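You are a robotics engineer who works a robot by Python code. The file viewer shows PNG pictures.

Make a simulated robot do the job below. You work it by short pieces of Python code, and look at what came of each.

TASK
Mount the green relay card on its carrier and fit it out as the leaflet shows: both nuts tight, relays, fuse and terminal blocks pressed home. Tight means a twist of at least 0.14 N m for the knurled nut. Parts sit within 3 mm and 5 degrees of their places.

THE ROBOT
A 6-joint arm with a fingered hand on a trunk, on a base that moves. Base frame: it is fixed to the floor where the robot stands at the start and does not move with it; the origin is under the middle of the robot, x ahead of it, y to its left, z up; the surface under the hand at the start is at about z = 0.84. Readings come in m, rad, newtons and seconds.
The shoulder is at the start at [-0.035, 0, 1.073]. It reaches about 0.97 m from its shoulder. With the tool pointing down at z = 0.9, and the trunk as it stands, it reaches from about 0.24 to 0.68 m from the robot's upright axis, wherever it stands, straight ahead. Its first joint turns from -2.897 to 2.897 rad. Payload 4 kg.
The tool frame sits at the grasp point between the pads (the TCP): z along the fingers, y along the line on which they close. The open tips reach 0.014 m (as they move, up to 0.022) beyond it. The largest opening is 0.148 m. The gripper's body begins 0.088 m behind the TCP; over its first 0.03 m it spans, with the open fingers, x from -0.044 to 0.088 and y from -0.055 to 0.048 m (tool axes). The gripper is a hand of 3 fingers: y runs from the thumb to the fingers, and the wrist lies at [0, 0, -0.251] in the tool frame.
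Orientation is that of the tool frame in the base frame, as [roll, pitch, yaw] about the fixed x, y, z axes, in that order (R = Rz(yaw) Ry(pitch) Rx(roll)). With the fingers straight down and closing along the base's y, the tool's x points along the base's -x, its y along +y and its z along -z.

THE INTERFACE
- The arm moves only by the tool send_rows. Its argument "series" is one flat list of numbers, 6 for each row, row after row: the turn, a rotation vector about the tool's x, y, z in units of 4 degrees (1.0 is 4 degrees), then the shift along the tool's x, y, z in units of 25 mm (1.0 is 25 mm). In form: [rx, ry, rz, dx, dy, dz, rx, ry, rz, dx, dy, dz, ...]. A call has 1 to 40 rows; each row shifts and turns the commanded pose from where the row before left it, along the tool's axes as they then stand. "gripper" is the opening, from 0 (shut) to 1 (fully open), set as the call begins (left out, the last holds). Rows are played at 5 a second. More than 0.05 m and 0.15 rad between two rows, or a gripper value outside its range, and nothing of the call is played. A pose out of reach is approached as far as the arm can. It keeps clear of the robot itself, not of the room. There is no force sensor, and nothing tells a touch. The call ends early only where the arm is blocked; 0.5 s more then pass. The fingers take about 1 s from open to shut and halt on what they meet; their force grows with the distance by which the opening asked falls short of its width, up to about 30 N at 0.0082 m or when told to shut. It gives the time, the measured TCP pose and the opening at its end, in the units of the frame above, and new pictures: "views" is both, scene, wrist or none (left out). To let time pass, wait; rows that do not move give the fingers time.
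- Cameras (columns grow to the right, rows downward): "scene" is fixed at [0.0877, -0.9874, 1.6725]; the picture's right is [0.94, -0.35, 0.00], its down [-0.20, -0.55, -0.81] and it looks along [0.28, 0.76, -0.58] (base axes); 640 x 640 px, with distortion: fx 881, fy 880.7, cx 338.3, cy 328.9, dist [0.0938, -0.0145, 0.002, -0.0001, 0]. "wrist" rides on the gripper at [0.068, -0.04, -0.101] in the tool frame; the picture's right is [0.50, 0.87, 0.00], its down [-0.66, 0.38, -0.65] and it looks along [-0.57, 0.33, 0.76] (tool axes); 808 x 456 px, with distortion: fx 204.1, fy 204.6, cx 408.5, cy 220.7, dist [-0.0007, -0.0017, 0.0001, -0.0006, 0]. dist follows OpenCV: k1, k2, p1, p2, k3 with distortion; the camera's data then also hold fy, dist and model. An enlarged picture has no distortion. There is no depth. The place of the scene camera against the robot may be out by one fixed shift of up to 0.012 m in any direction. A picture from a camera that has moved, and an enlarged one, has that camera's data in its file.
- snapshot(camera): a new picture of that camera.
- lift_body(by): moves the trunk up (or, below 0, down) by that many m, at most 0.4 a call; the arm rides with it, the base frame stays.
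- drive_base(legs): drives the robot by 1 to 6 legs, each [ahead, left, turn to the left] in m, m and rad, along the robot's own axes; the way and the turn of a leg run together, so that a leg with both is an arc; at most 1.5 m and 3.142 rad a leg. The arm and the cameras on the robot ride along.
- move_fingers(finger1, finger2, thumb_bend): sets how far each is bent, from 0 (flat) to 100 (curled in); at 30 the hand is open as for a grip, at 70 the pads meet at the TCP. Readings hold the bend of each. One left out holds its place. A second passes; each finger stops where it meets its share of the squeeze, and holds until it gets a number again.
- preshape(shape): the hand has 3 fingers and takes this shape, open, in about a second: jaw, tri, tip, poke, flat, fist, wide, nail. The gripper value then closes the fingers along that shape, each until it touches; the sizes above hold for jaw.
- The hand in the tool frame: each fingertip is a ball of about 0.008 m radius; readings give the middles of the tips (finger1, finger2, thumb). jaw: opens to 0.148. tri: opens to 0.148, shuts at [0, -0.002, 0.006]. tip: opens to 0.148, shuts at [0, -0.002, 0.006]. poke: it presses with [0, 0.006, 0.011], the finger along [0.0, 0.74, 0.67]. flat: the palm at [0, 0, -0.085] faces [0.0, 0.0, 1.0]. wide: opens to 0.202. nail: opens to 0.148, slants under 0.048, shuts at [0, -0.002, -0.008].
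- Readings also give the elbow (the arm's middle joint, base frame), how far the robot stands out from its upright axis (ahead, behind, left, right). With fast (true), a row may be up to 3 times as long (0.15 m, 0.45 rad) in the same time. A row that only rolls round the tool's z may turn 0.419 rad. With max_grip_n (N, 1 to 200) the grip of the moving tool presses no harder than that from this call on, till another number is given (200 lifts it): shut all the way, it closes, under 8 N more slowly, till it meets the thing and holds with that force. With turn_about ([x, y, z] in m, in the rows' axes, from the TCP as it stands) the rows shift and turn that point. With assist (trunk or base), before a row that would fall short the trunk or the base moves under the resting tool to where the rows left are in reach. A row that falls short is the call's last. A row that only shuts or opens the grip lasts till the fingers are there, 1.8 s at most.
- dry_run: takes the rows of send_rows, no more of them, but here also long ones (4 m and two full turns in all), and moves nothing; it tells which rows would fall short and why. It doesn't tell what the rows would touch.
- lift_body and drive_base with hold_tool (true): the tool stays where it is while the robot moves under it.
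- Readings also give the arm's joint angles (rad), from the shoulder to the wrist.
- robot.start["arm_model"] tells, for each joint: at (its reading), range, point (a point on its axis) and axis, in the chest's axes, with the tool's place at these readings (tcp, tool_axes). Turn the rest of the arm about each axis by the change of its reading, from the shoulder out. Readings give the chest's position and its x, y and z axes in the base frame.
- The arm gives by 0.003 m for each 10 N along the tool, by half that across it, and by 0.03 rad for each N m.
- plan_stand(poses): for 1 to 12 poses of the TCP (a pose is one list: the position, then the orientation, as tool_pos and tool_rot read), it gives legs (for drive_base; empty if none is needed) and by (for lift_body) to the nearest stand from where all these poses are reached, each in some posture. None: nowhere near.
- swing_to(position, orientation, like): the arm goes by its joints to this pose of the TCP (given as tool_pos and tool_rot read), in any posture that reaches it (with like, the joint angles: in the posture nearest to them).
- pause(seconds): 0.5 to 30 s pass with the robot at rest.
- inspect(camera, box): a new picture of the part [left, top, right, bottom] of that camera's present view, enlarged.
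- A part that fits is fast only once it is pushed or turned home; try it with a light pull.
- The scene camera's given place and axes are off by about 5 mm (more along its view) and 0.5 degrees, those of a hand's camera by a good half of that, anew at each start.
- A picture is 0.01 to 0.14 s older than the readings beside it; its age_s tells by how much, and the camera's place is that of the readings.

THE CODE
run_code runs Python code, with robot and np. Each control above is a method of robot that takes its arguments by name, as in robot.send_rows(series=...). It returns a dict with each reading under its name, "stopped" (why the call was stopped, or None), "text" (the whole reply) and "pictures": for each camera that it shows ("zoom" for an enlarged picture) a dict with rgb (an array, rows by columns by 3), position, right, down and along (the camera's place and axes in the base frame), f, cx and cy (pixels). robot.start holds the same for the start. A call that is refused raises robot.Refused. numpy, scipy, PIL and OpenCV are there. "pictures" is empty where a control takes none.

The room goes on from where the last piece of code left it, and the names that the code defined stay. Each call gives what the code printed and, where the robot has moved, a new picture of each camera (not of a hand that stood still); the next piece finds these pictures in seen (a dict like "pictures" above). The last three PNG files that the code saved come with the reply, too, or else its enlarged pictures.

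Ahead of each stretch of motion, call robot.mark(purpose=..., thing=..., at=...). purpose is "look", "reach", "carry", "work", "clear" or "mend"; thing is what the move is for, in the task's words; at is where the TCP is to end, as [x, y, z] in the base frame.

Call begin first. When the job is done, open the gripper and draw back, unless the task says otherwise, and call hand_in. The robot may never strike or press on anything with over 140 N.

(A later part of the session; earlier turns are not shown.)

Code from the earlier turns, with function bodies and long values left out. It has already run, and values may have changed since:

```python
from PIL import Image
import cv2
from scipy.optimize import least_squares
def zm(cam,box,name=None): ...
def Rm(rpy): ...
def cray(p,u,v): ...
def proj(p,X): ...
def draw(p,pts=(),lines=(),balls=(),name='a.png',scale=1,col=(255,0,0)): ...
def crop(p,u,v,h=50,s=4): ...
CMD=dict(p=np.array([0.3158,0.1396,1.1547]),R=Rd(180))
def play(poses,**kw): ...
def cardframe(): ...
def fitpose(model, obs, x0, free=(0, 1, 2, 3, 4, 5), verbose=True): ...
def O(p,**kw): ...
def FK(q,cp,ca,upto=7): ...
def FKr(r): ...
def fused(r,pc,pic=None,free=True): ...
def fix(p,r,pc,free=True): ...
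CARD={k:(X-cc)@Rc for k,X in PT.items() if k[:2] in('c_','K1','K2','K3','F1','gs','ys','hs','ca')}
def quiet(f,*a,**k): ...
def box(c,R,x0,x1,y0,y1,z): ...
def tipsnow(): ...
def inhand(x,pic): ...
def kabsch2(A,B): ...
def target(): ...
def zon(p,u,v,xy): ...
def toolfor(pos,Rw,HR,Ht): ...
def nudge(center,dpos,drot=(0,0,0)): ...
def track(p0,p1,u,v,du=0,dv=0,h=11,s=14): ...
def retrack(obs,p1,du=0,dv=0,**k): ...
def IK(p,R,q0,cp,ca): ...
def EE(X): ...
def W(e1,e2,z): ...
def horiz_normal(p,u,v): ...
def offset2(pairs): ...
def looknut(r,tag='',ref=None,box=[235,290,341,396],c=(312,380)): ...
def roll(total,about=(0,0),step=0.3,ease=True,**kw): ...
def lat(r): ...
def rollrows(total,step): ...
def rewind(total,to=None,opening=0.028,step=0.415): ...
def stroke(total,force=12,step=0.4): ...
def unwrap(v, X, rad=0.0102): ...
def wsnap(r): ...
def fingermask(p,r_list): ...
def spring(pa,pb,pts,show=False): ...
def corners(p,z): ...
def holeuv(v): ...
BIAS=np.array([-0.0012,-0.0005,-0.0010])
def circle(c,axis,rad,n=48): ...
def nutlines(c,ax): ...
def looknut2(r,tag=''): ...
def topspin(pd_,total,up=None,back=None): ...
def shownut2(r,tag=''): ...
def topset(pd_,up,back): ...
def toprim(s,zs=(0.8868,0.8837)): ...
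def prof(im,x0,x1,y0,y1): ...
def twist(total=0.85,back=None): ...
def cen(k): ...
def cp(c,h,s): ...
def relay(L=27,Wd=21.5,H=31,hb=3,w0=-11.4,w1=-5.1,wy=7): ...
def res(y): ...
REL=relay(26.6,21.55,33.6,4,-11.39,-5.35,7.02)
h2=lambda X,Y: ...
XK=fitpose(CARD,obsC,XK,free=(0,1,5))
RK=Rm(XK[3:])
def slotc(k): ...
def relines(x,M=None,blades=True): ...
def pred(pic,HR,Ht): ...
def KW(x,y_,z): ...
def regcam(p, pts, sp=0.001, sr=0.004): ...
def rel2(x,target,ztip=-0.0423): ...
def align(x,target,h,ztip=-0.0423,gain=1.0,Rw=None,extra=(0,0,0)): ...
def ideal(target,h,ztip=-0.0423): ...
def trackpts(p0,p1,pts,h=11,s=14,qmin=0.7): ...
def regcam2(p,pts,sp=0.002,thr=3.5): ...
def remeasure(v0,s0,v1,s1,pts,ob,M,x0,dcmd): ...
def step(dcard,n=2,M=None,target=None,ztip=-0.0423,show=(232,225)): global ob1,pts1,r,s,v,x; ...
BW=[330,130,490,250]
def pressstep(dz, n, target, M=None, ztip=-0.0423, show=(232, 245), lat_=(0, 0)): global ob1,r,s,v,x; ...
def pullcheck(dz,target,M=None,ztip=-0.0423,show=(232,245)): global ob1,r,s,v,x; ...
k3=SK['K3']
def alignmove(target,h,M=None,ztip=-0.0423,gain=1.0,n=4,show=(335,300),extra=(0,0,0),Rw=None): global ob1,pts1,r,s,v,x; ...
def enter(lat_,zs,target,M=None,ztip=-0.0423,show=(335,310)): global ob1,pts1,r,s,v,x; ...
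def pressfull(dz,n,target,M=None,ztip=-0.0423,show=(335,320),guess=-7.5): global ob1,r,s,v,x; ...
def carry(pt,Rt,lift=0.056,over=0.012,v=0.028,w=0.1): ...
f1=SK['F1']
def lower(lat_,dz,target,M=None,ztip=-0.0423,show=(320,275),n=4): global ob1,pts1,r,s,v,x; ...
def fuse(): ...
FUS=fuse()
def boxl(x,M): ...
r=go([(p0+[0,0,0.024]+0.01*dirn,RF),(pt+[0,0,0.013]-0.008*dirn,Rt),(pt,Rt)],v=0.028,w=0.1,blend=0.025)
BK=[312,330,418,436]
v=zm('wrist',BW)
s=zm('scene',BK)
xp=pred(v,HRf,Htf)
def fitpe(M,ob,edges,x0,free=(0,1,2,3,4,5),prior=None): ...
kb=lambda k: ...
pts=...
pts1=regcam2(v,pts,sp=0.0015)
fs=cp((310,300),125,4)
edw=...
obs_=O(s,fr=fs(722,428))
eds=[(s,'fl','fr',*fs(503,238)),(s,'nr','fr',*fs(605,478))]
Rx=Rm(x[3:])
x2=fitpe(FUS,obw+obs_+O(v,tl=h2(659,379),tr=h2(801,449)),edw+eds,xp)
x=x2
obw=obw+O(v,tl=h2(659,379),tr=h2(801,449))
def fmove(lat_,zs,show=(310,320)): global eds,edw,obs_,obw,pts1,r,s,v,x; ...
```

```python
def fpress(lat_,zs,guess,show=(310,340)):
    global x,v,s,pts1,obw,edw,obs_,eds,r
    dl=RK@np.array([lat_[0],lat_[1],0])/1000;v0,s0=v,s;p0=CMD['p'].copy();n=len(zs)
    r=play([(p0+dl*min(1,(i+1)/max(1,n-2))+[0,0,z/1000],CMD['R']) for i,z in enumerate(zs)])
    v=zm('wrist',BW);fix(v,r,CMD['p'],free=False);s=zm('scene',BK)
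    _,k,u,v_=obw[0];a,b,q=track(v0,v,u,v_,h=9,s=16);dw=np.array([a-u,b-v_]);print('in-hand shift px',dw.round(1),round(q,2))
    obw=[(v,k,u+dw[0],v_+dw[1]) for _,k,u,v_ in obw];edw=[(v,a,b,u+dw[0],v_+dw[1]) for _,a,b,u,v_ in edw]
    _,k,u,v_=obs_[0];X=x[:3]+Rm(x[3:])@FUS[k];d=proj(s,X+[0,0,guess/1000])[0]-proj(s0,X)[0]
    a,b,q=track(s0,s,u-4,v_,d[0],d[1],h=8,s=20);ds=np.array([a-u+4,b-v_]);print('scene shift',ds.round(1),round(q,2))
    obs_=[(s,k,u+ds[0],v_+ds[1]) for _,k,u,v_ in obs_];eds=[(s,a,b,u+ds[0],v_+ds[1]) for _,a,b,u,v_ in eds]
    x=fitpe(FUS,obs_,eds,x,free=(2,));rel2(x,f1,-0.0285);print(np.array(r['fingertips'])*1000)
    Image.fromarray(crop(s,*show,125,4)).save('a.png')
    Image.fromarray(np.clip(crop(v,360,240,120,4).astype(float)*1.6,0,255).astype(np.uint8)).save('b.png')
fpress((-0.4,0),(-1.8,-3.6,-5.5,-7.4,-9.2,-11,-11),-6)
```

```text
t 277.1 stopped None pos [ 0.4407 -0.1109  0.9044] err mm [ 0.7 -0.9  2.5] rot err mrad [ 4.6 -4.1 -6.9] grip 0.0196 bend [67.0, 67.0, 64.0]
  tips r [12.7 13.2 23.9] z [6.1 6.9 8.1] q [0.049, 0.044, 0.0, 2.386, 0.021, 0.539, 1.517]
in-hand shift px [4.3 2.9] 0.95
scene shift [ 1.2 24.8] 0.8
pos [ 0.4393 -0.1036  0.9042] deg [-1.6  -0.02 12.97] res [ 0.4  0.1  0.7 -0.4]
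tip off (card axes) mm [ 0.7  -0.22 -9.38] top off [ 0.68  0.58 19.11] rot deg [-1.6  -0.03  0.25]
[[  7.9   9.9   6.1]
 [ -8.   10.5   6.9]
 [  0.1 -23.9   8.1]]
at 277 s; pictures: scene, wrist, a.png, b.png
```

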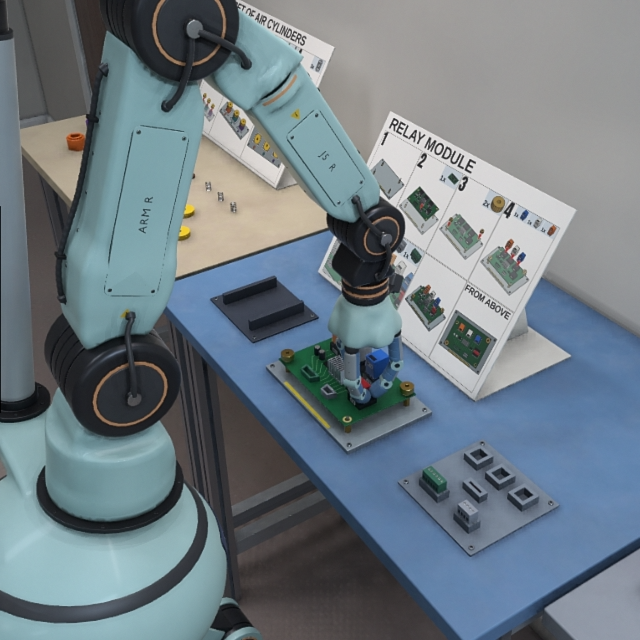

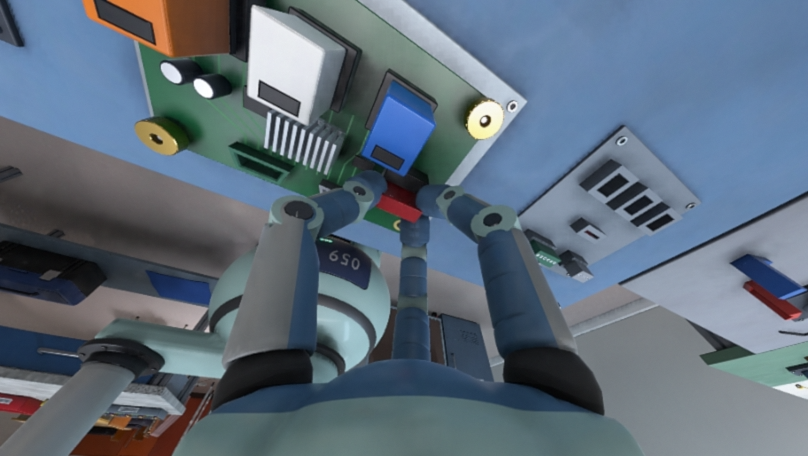

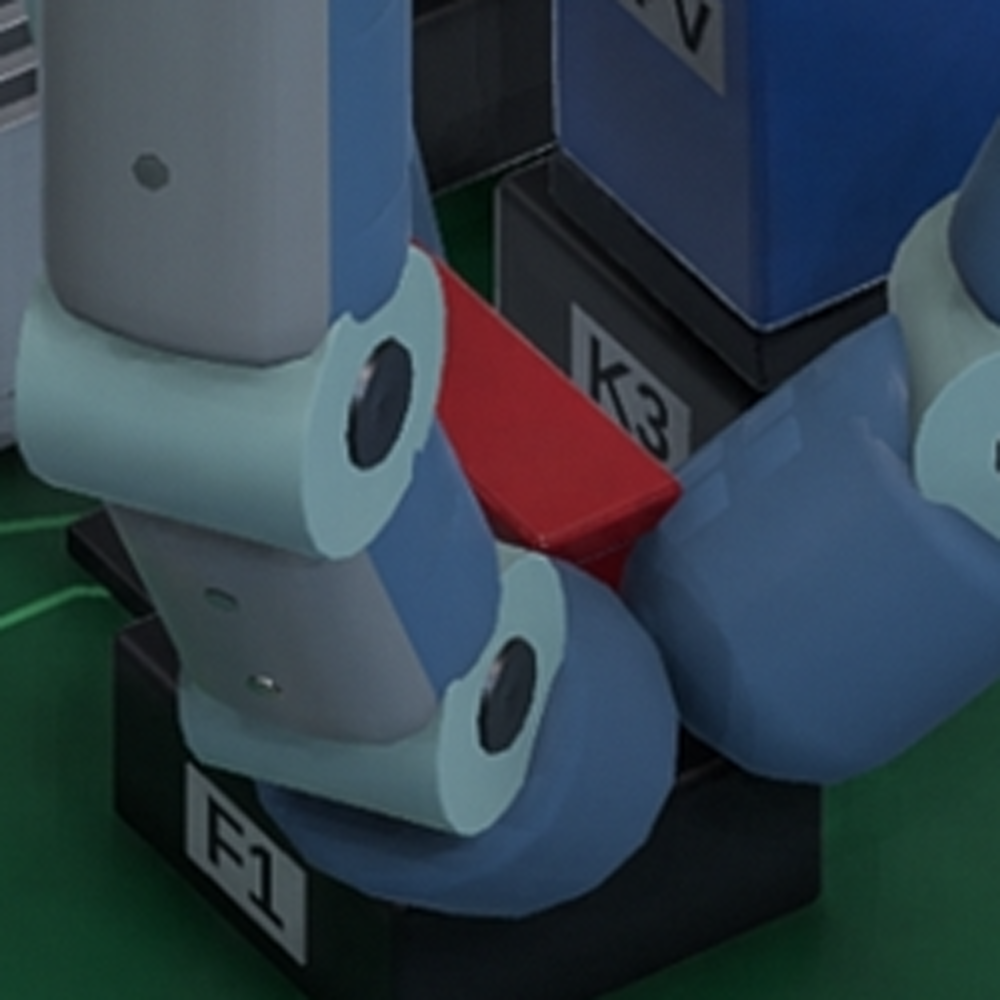

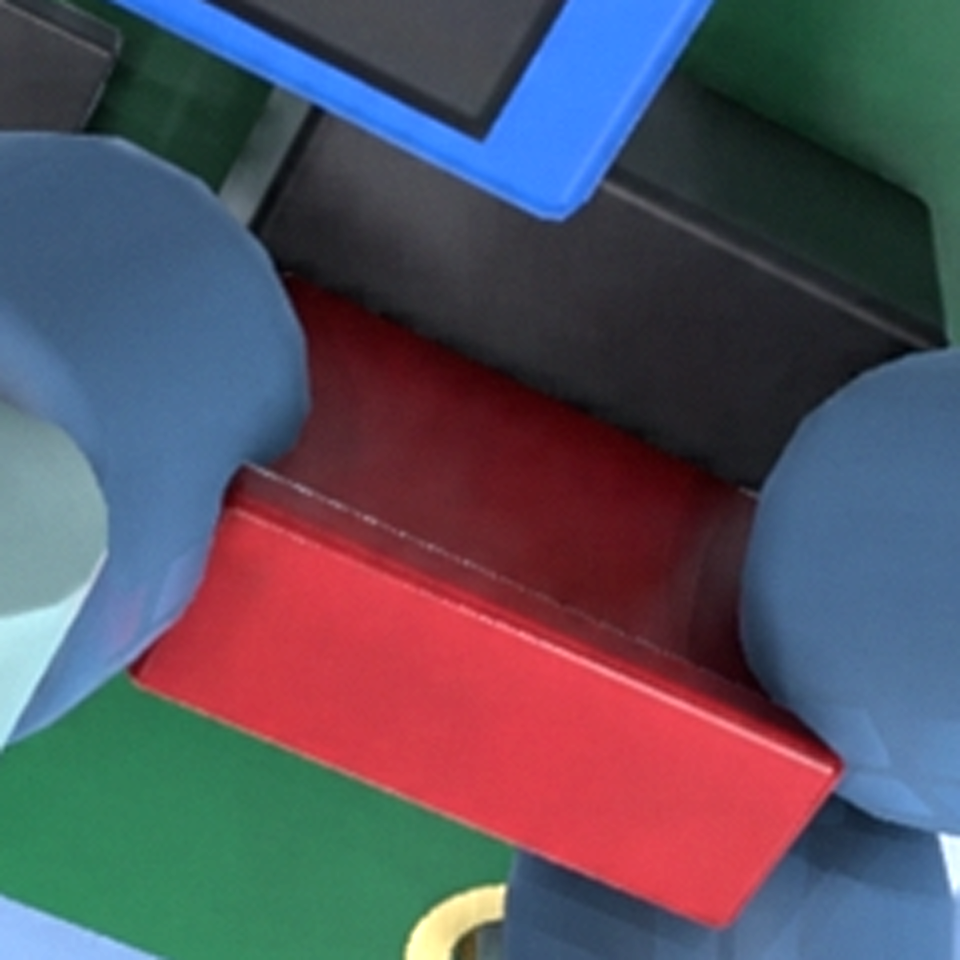

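```python
fpress((0,0),(-1.5,-3,-3),0)
Image.open('a.png').save('c.png')
fpress((0,0),(4.5,8,10.0,10.0),0)
```

```text
t 277.9 stopped None pos [ 0.4385 -0.1104  0.9023] err mm [-1.5 -0.4  3.4] rot err mrad [ 2.6 -4.5 -6.9] grip 0.0195 bend [68.0, 67.0, 64.0]
  tips r [12.7 12.8 23.9] z [6.1 6.1 8.1] q [0.049, 0.047, 0.0, 2.388, 0.021, 0.534, 1.517]
in-hand shift px [-0.1  2.2] 0.97
scene shift [-1.   4.2] 0.92
pos [ 0.4393 -0.1036  0.903 ] deg [-1.6  -0.02 12.97] res [ 1.4  0.1  1.3 -0.9]
tip off (card axes) mm [  0.7   -0.22 -10.6 ] top off [ 0.68  0.58 17.89] rot deg [-1.6  -0.03  0.25]
[[  7.9   9.9   6.1]
 [ -7.5  10.4   6.1]
 [  0.1 -23.9   8.1]]
t 279.0 stopped None pos [ 0.4402 -0.1099  0.9048] err mm [ 0.2  0.1 -4.1] rot err mrad [-0.6 -0.1 -4.9] grip 0.0196 bend [67.0, 67.0, 64.0]
  tips r [12.7 12.9 23. ] z [6.1 7.4 7.8] q [0.045, 0.04, 0.0, 2.386, 0.016, 0.545, 1.525]
in-hand shift px [ 0.1 -4. ] 0.91
scene shift [-2.8 -1.7] 0.95
pos [ 0.4393 -0.1036  0.9035] deg [-1.6  -0.02 12.97] res [ 4.2  0.   3.2 -1.9]
tip off (card axes) mm [  0.7   -0.22 -10.06] top off [ 0.68  0.58 18.42] rot deg [-1.6  -0.03  0.25]
[[  7.9   9.9   6.1]
 [ -8.   10.1   7.4]
 [ -0.3 -23.    7.8]]
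at 279 s; pictures: scene, wrist, c.png, a.png, b.png
```

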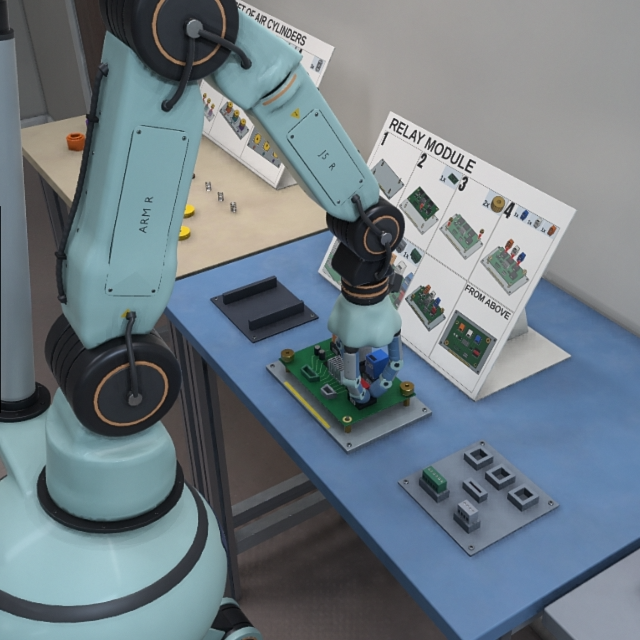

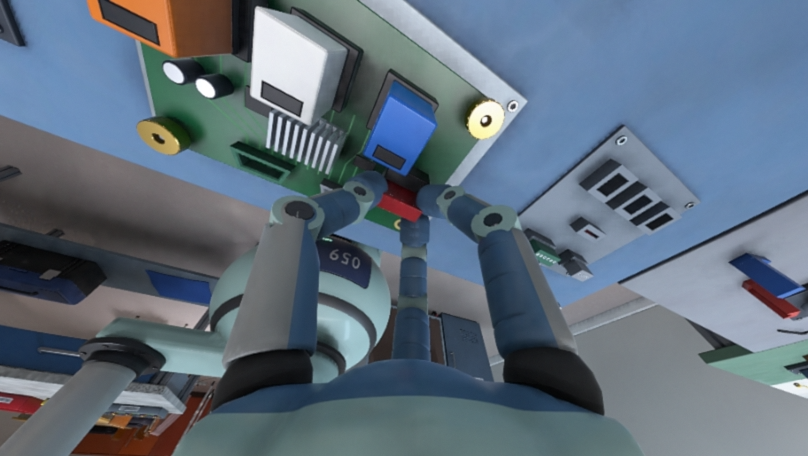

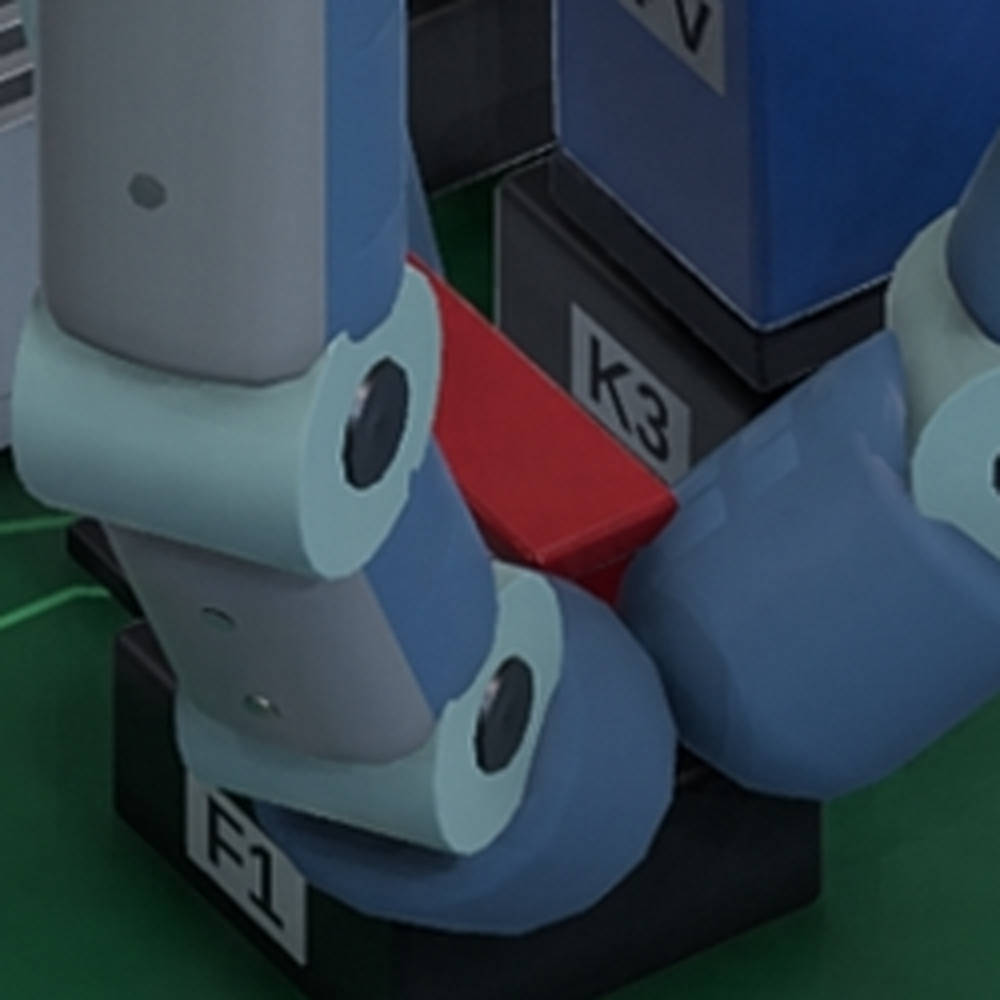

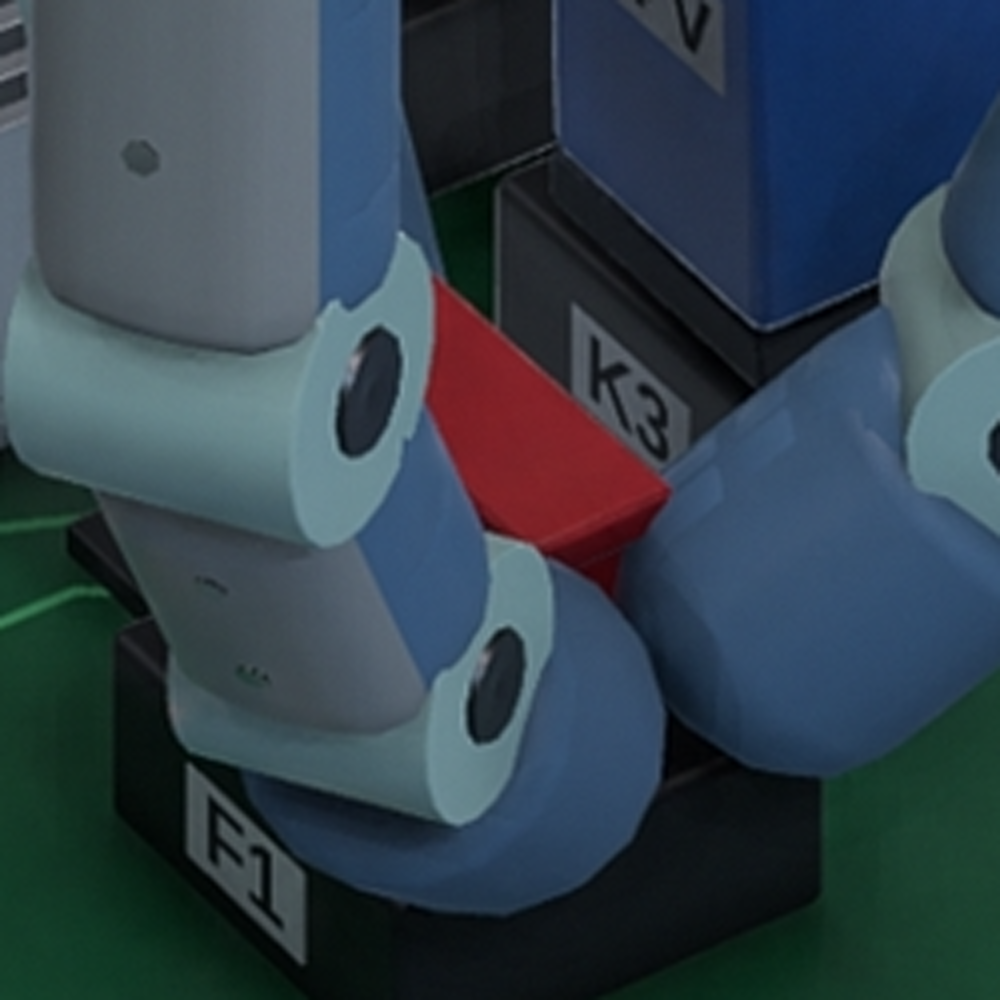

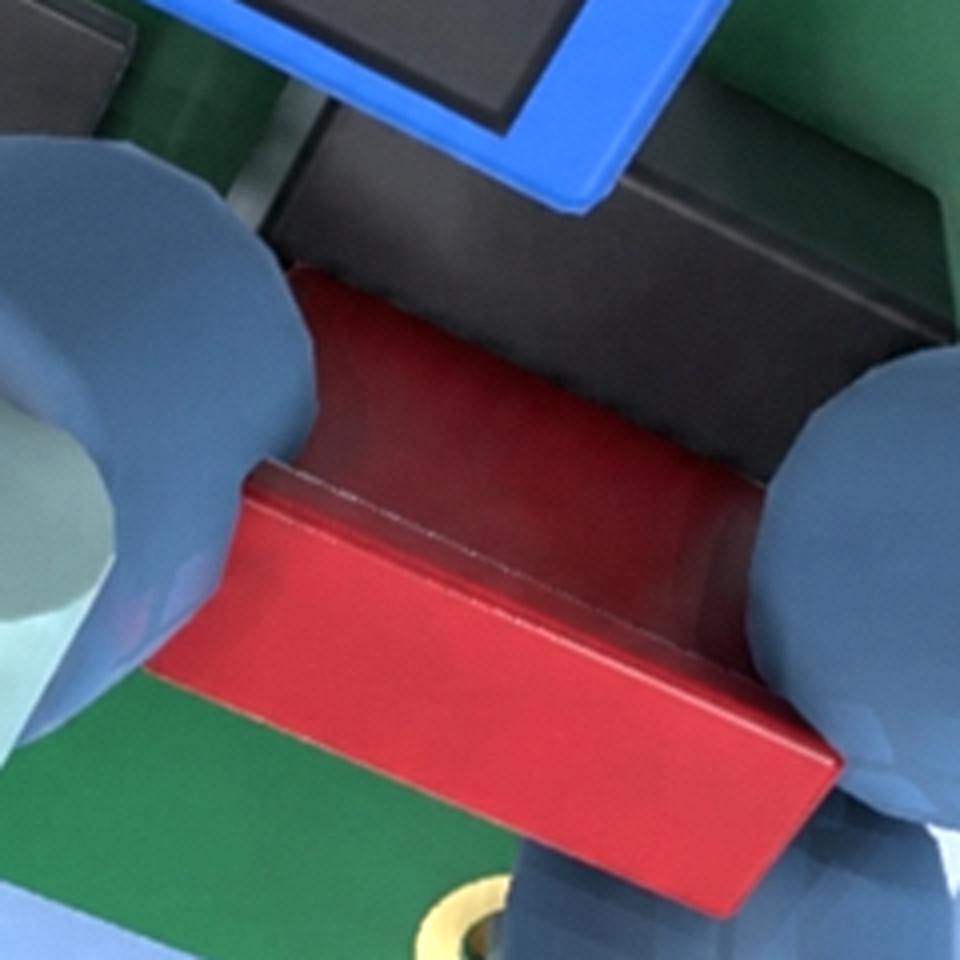

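```python
vw=zm('wrist',[300,90,520,250]);fix(vw,r,CMD['p'],free=False)
Image.fromarray(vw['rgb']).resize((1616,912),Image.BICUBIC).save('a.png')
Image.fromarray(np.clip(cv2.resize(v['rgb'],None,fx=2,fy=2,interpolation=cv2.INTER_CUBIC).astype(float)*1.5,0,255).astype(np.uint8)).save('b.png')
```

```text
at 279 s; pictures: a.png, b.png
```

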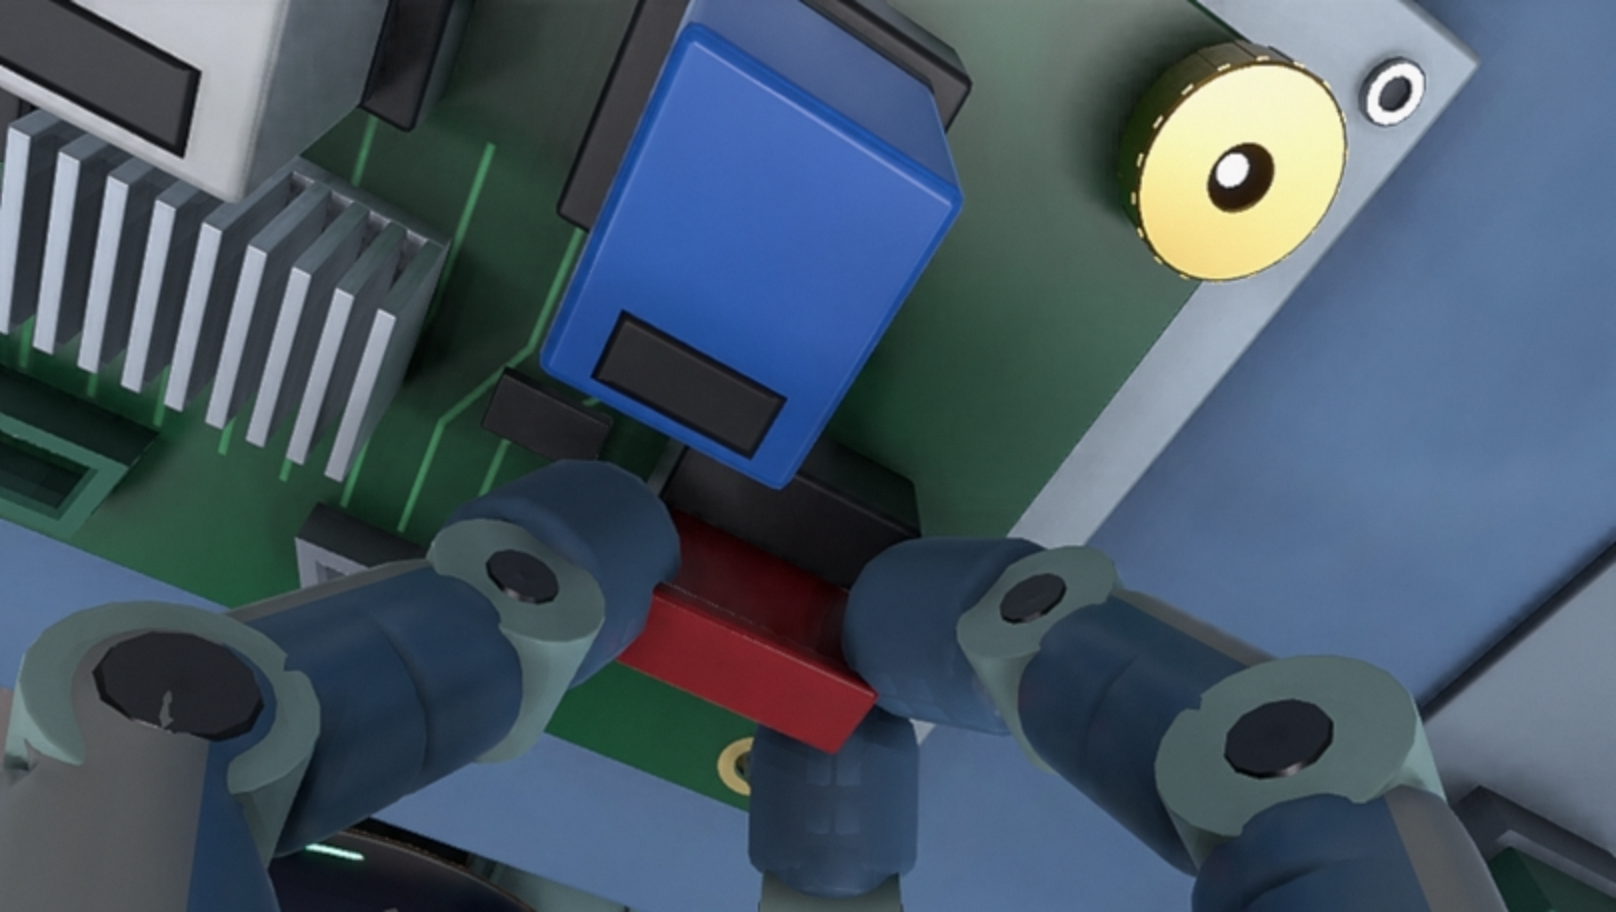

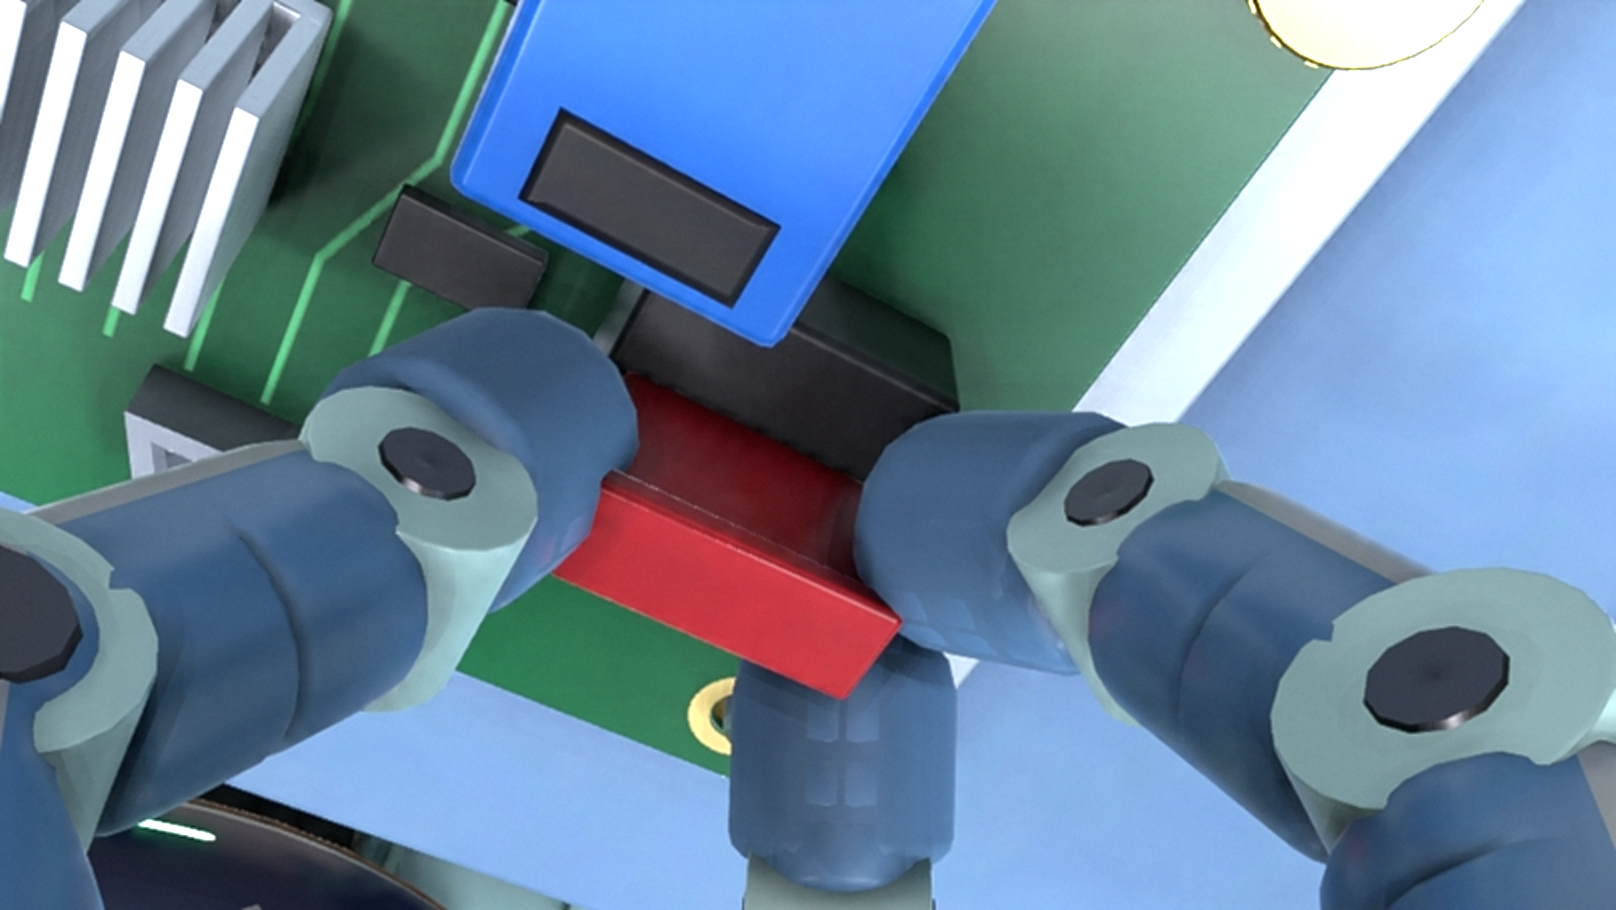

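```python
fix(v,r,CMD['p'],free=False)
pts=[(f1+RK@[0.0146,-0.0146,-0.0008],*h2(959,409)),(kb('wnl'),*h2(518,199)),(kb('wfl'),*h2(561,107)),(kb('wfr'),*h2(781,227)),(kb('wnr'),*h2(733,308)),(XK[:3]+RK@CARD['hs_nr'],*h2(186,339)),(XK[:3]+RK@CARD['c_hnr'],*h2(728,717))]
pts1=regcam2(v,pts,sp=0.0015)
fs=cp((310,340),125,4)
obw=O(v,fr=h2(904,622),nr=h2(846,701),bfl=h2(630,371))
edw=[(v,'fl','fr',*h2(600,487)),(v,'nl','nr',*h2(553,575)),(v,'mfl','mfr',*h2(612,470)),(v,'mfl','mfr',*h2(860,580)),(v,'bfl','bfr',*h2(864,483))]
obs_=O(s,fr=fs(673,490));eds=[(s,'fl','fr',*fs(436,275)),(s,'nr','fr',*fs(550,543))]
x=fitpe(FUS,obw+obs_,edw+eds,x);rel2(x,f1,-0.0195)
```

```text
cam shift mm [ 1.74  2.97 -1.08] mrad [-2.8  5.   2.9] res [-2.7  3.4  0.3 -0.2 -0.1  0.4  0.1 -1.2  0.1 -0.6 -0.3  0.3  4.1 -0. ]
cam shift mm [ 1.56  3.21 -0.3 ] mrad [-1.9  0.9  7.8] res [ 0.6 -0.1  0.3  0.8 -0.6 -0.7 -0.6 -0.5 -0.6  0.   1.7  0.6]
pos [ 0.4393 -0.1041  0.9042] deg [-1.95 -0.8  14.13] res [-0.6 -1.  -2.  -0.1  0.7  0.4  4.9 -0.7  1.6 -1.1 -0.6 -1.8  0.1  0.4 -2.5]
tip off (card axes) mm [ 0.86 -0.5  -0.34] top off [ 0.58  0.15 19.15] rot deg [-1.94 -0.82  1.4 ]
at 279 s; pictures: none, as the robot has not moved
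```

```python
fpress((0,-0.5),(-3.5,-7,-9.5,-11.8,-11.8),0)
```

```text
t 280.2 stopped None pos [ 0.4394 -0.1106  0.9033] err mm [-0.8 -0.1  6.2] rot err mrad [ 5.6 -3.9 -5.9] grip 0.0196 bend [68.0, 67.0, 64.0]
  tips r [12.7 13.8 23. ] z [6.1 6.4 7.8] q [0.051, 0.049, 0.0, 2.388, 0.024, 0.532, 1.511]
in-hand shift px [1.3 6.1] 0.83
scene shift [3.5 2.9] 0.85
pos [ 0.4393 -0.1041  0.9036] deg [-1.95 -0.8  14.13] res [ 1.3 -1.4 -1.4 -0.3]
tip off (card axes) mm [ 1.   -0.81 -9.97] top off [ 0.58  0.15 18.51] rot deg [-1.94 -0.82  1.4 ]
[[  7.9   9.9   6.1]
 [ -8.9  10.5   6.4]
 [ -0.3 -23.    7.8]]
at 280 s; pictures: scene, wrist, a.png, b.png
```

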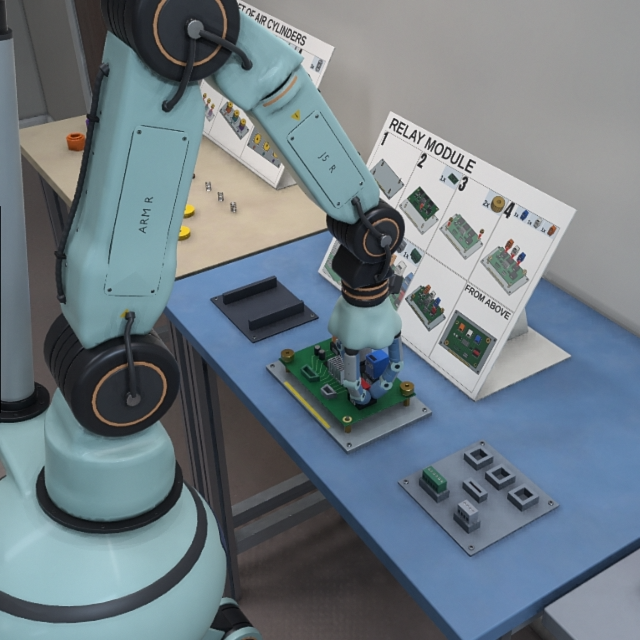

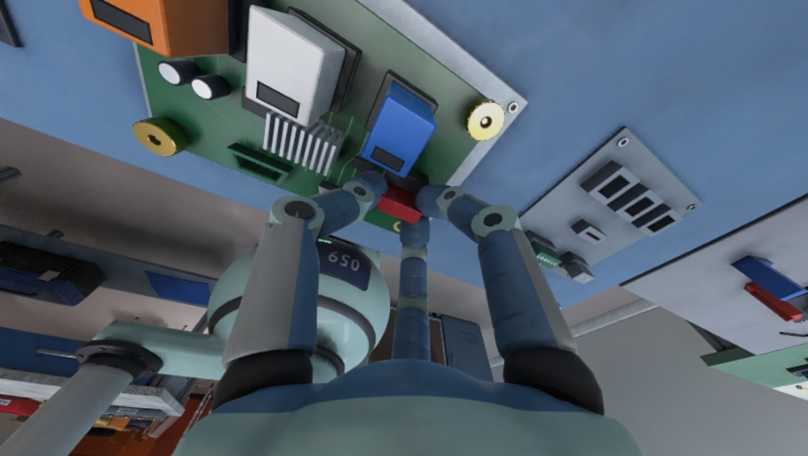

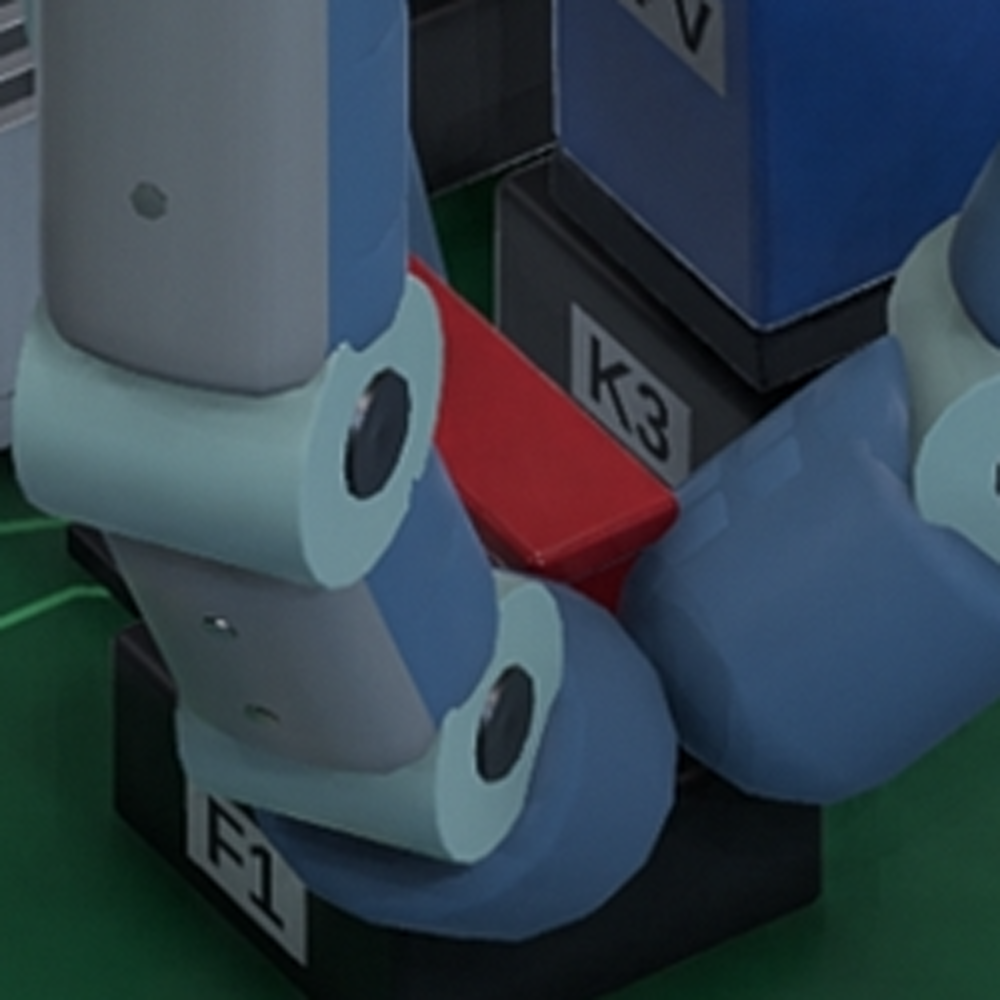

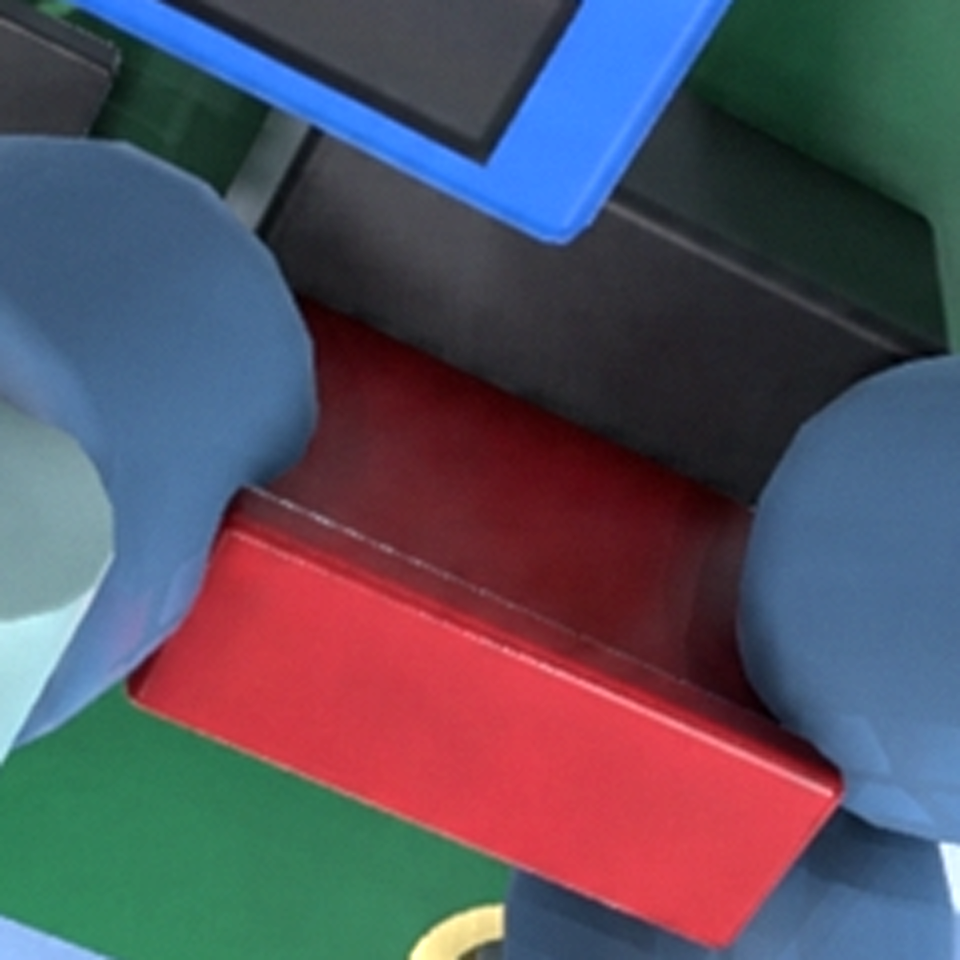

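```python
st=zm('scene',[410,455,490,535]);Image.fromarray(cv2.resize(st['rgb'],None,fx=2,fy=2,interpolation=cv2.INTER_CUBIC)).save('b.png')
sk=zm('scene',[290,350,350,410]);Image.fromarray(cv2.resize(sk['rgb'],None,fx=2,fy=2,interpolation=cv2.INTER_CUBIC)).save('a.png')
```

```text
at 280 s; pictures: b.png, a.png
```

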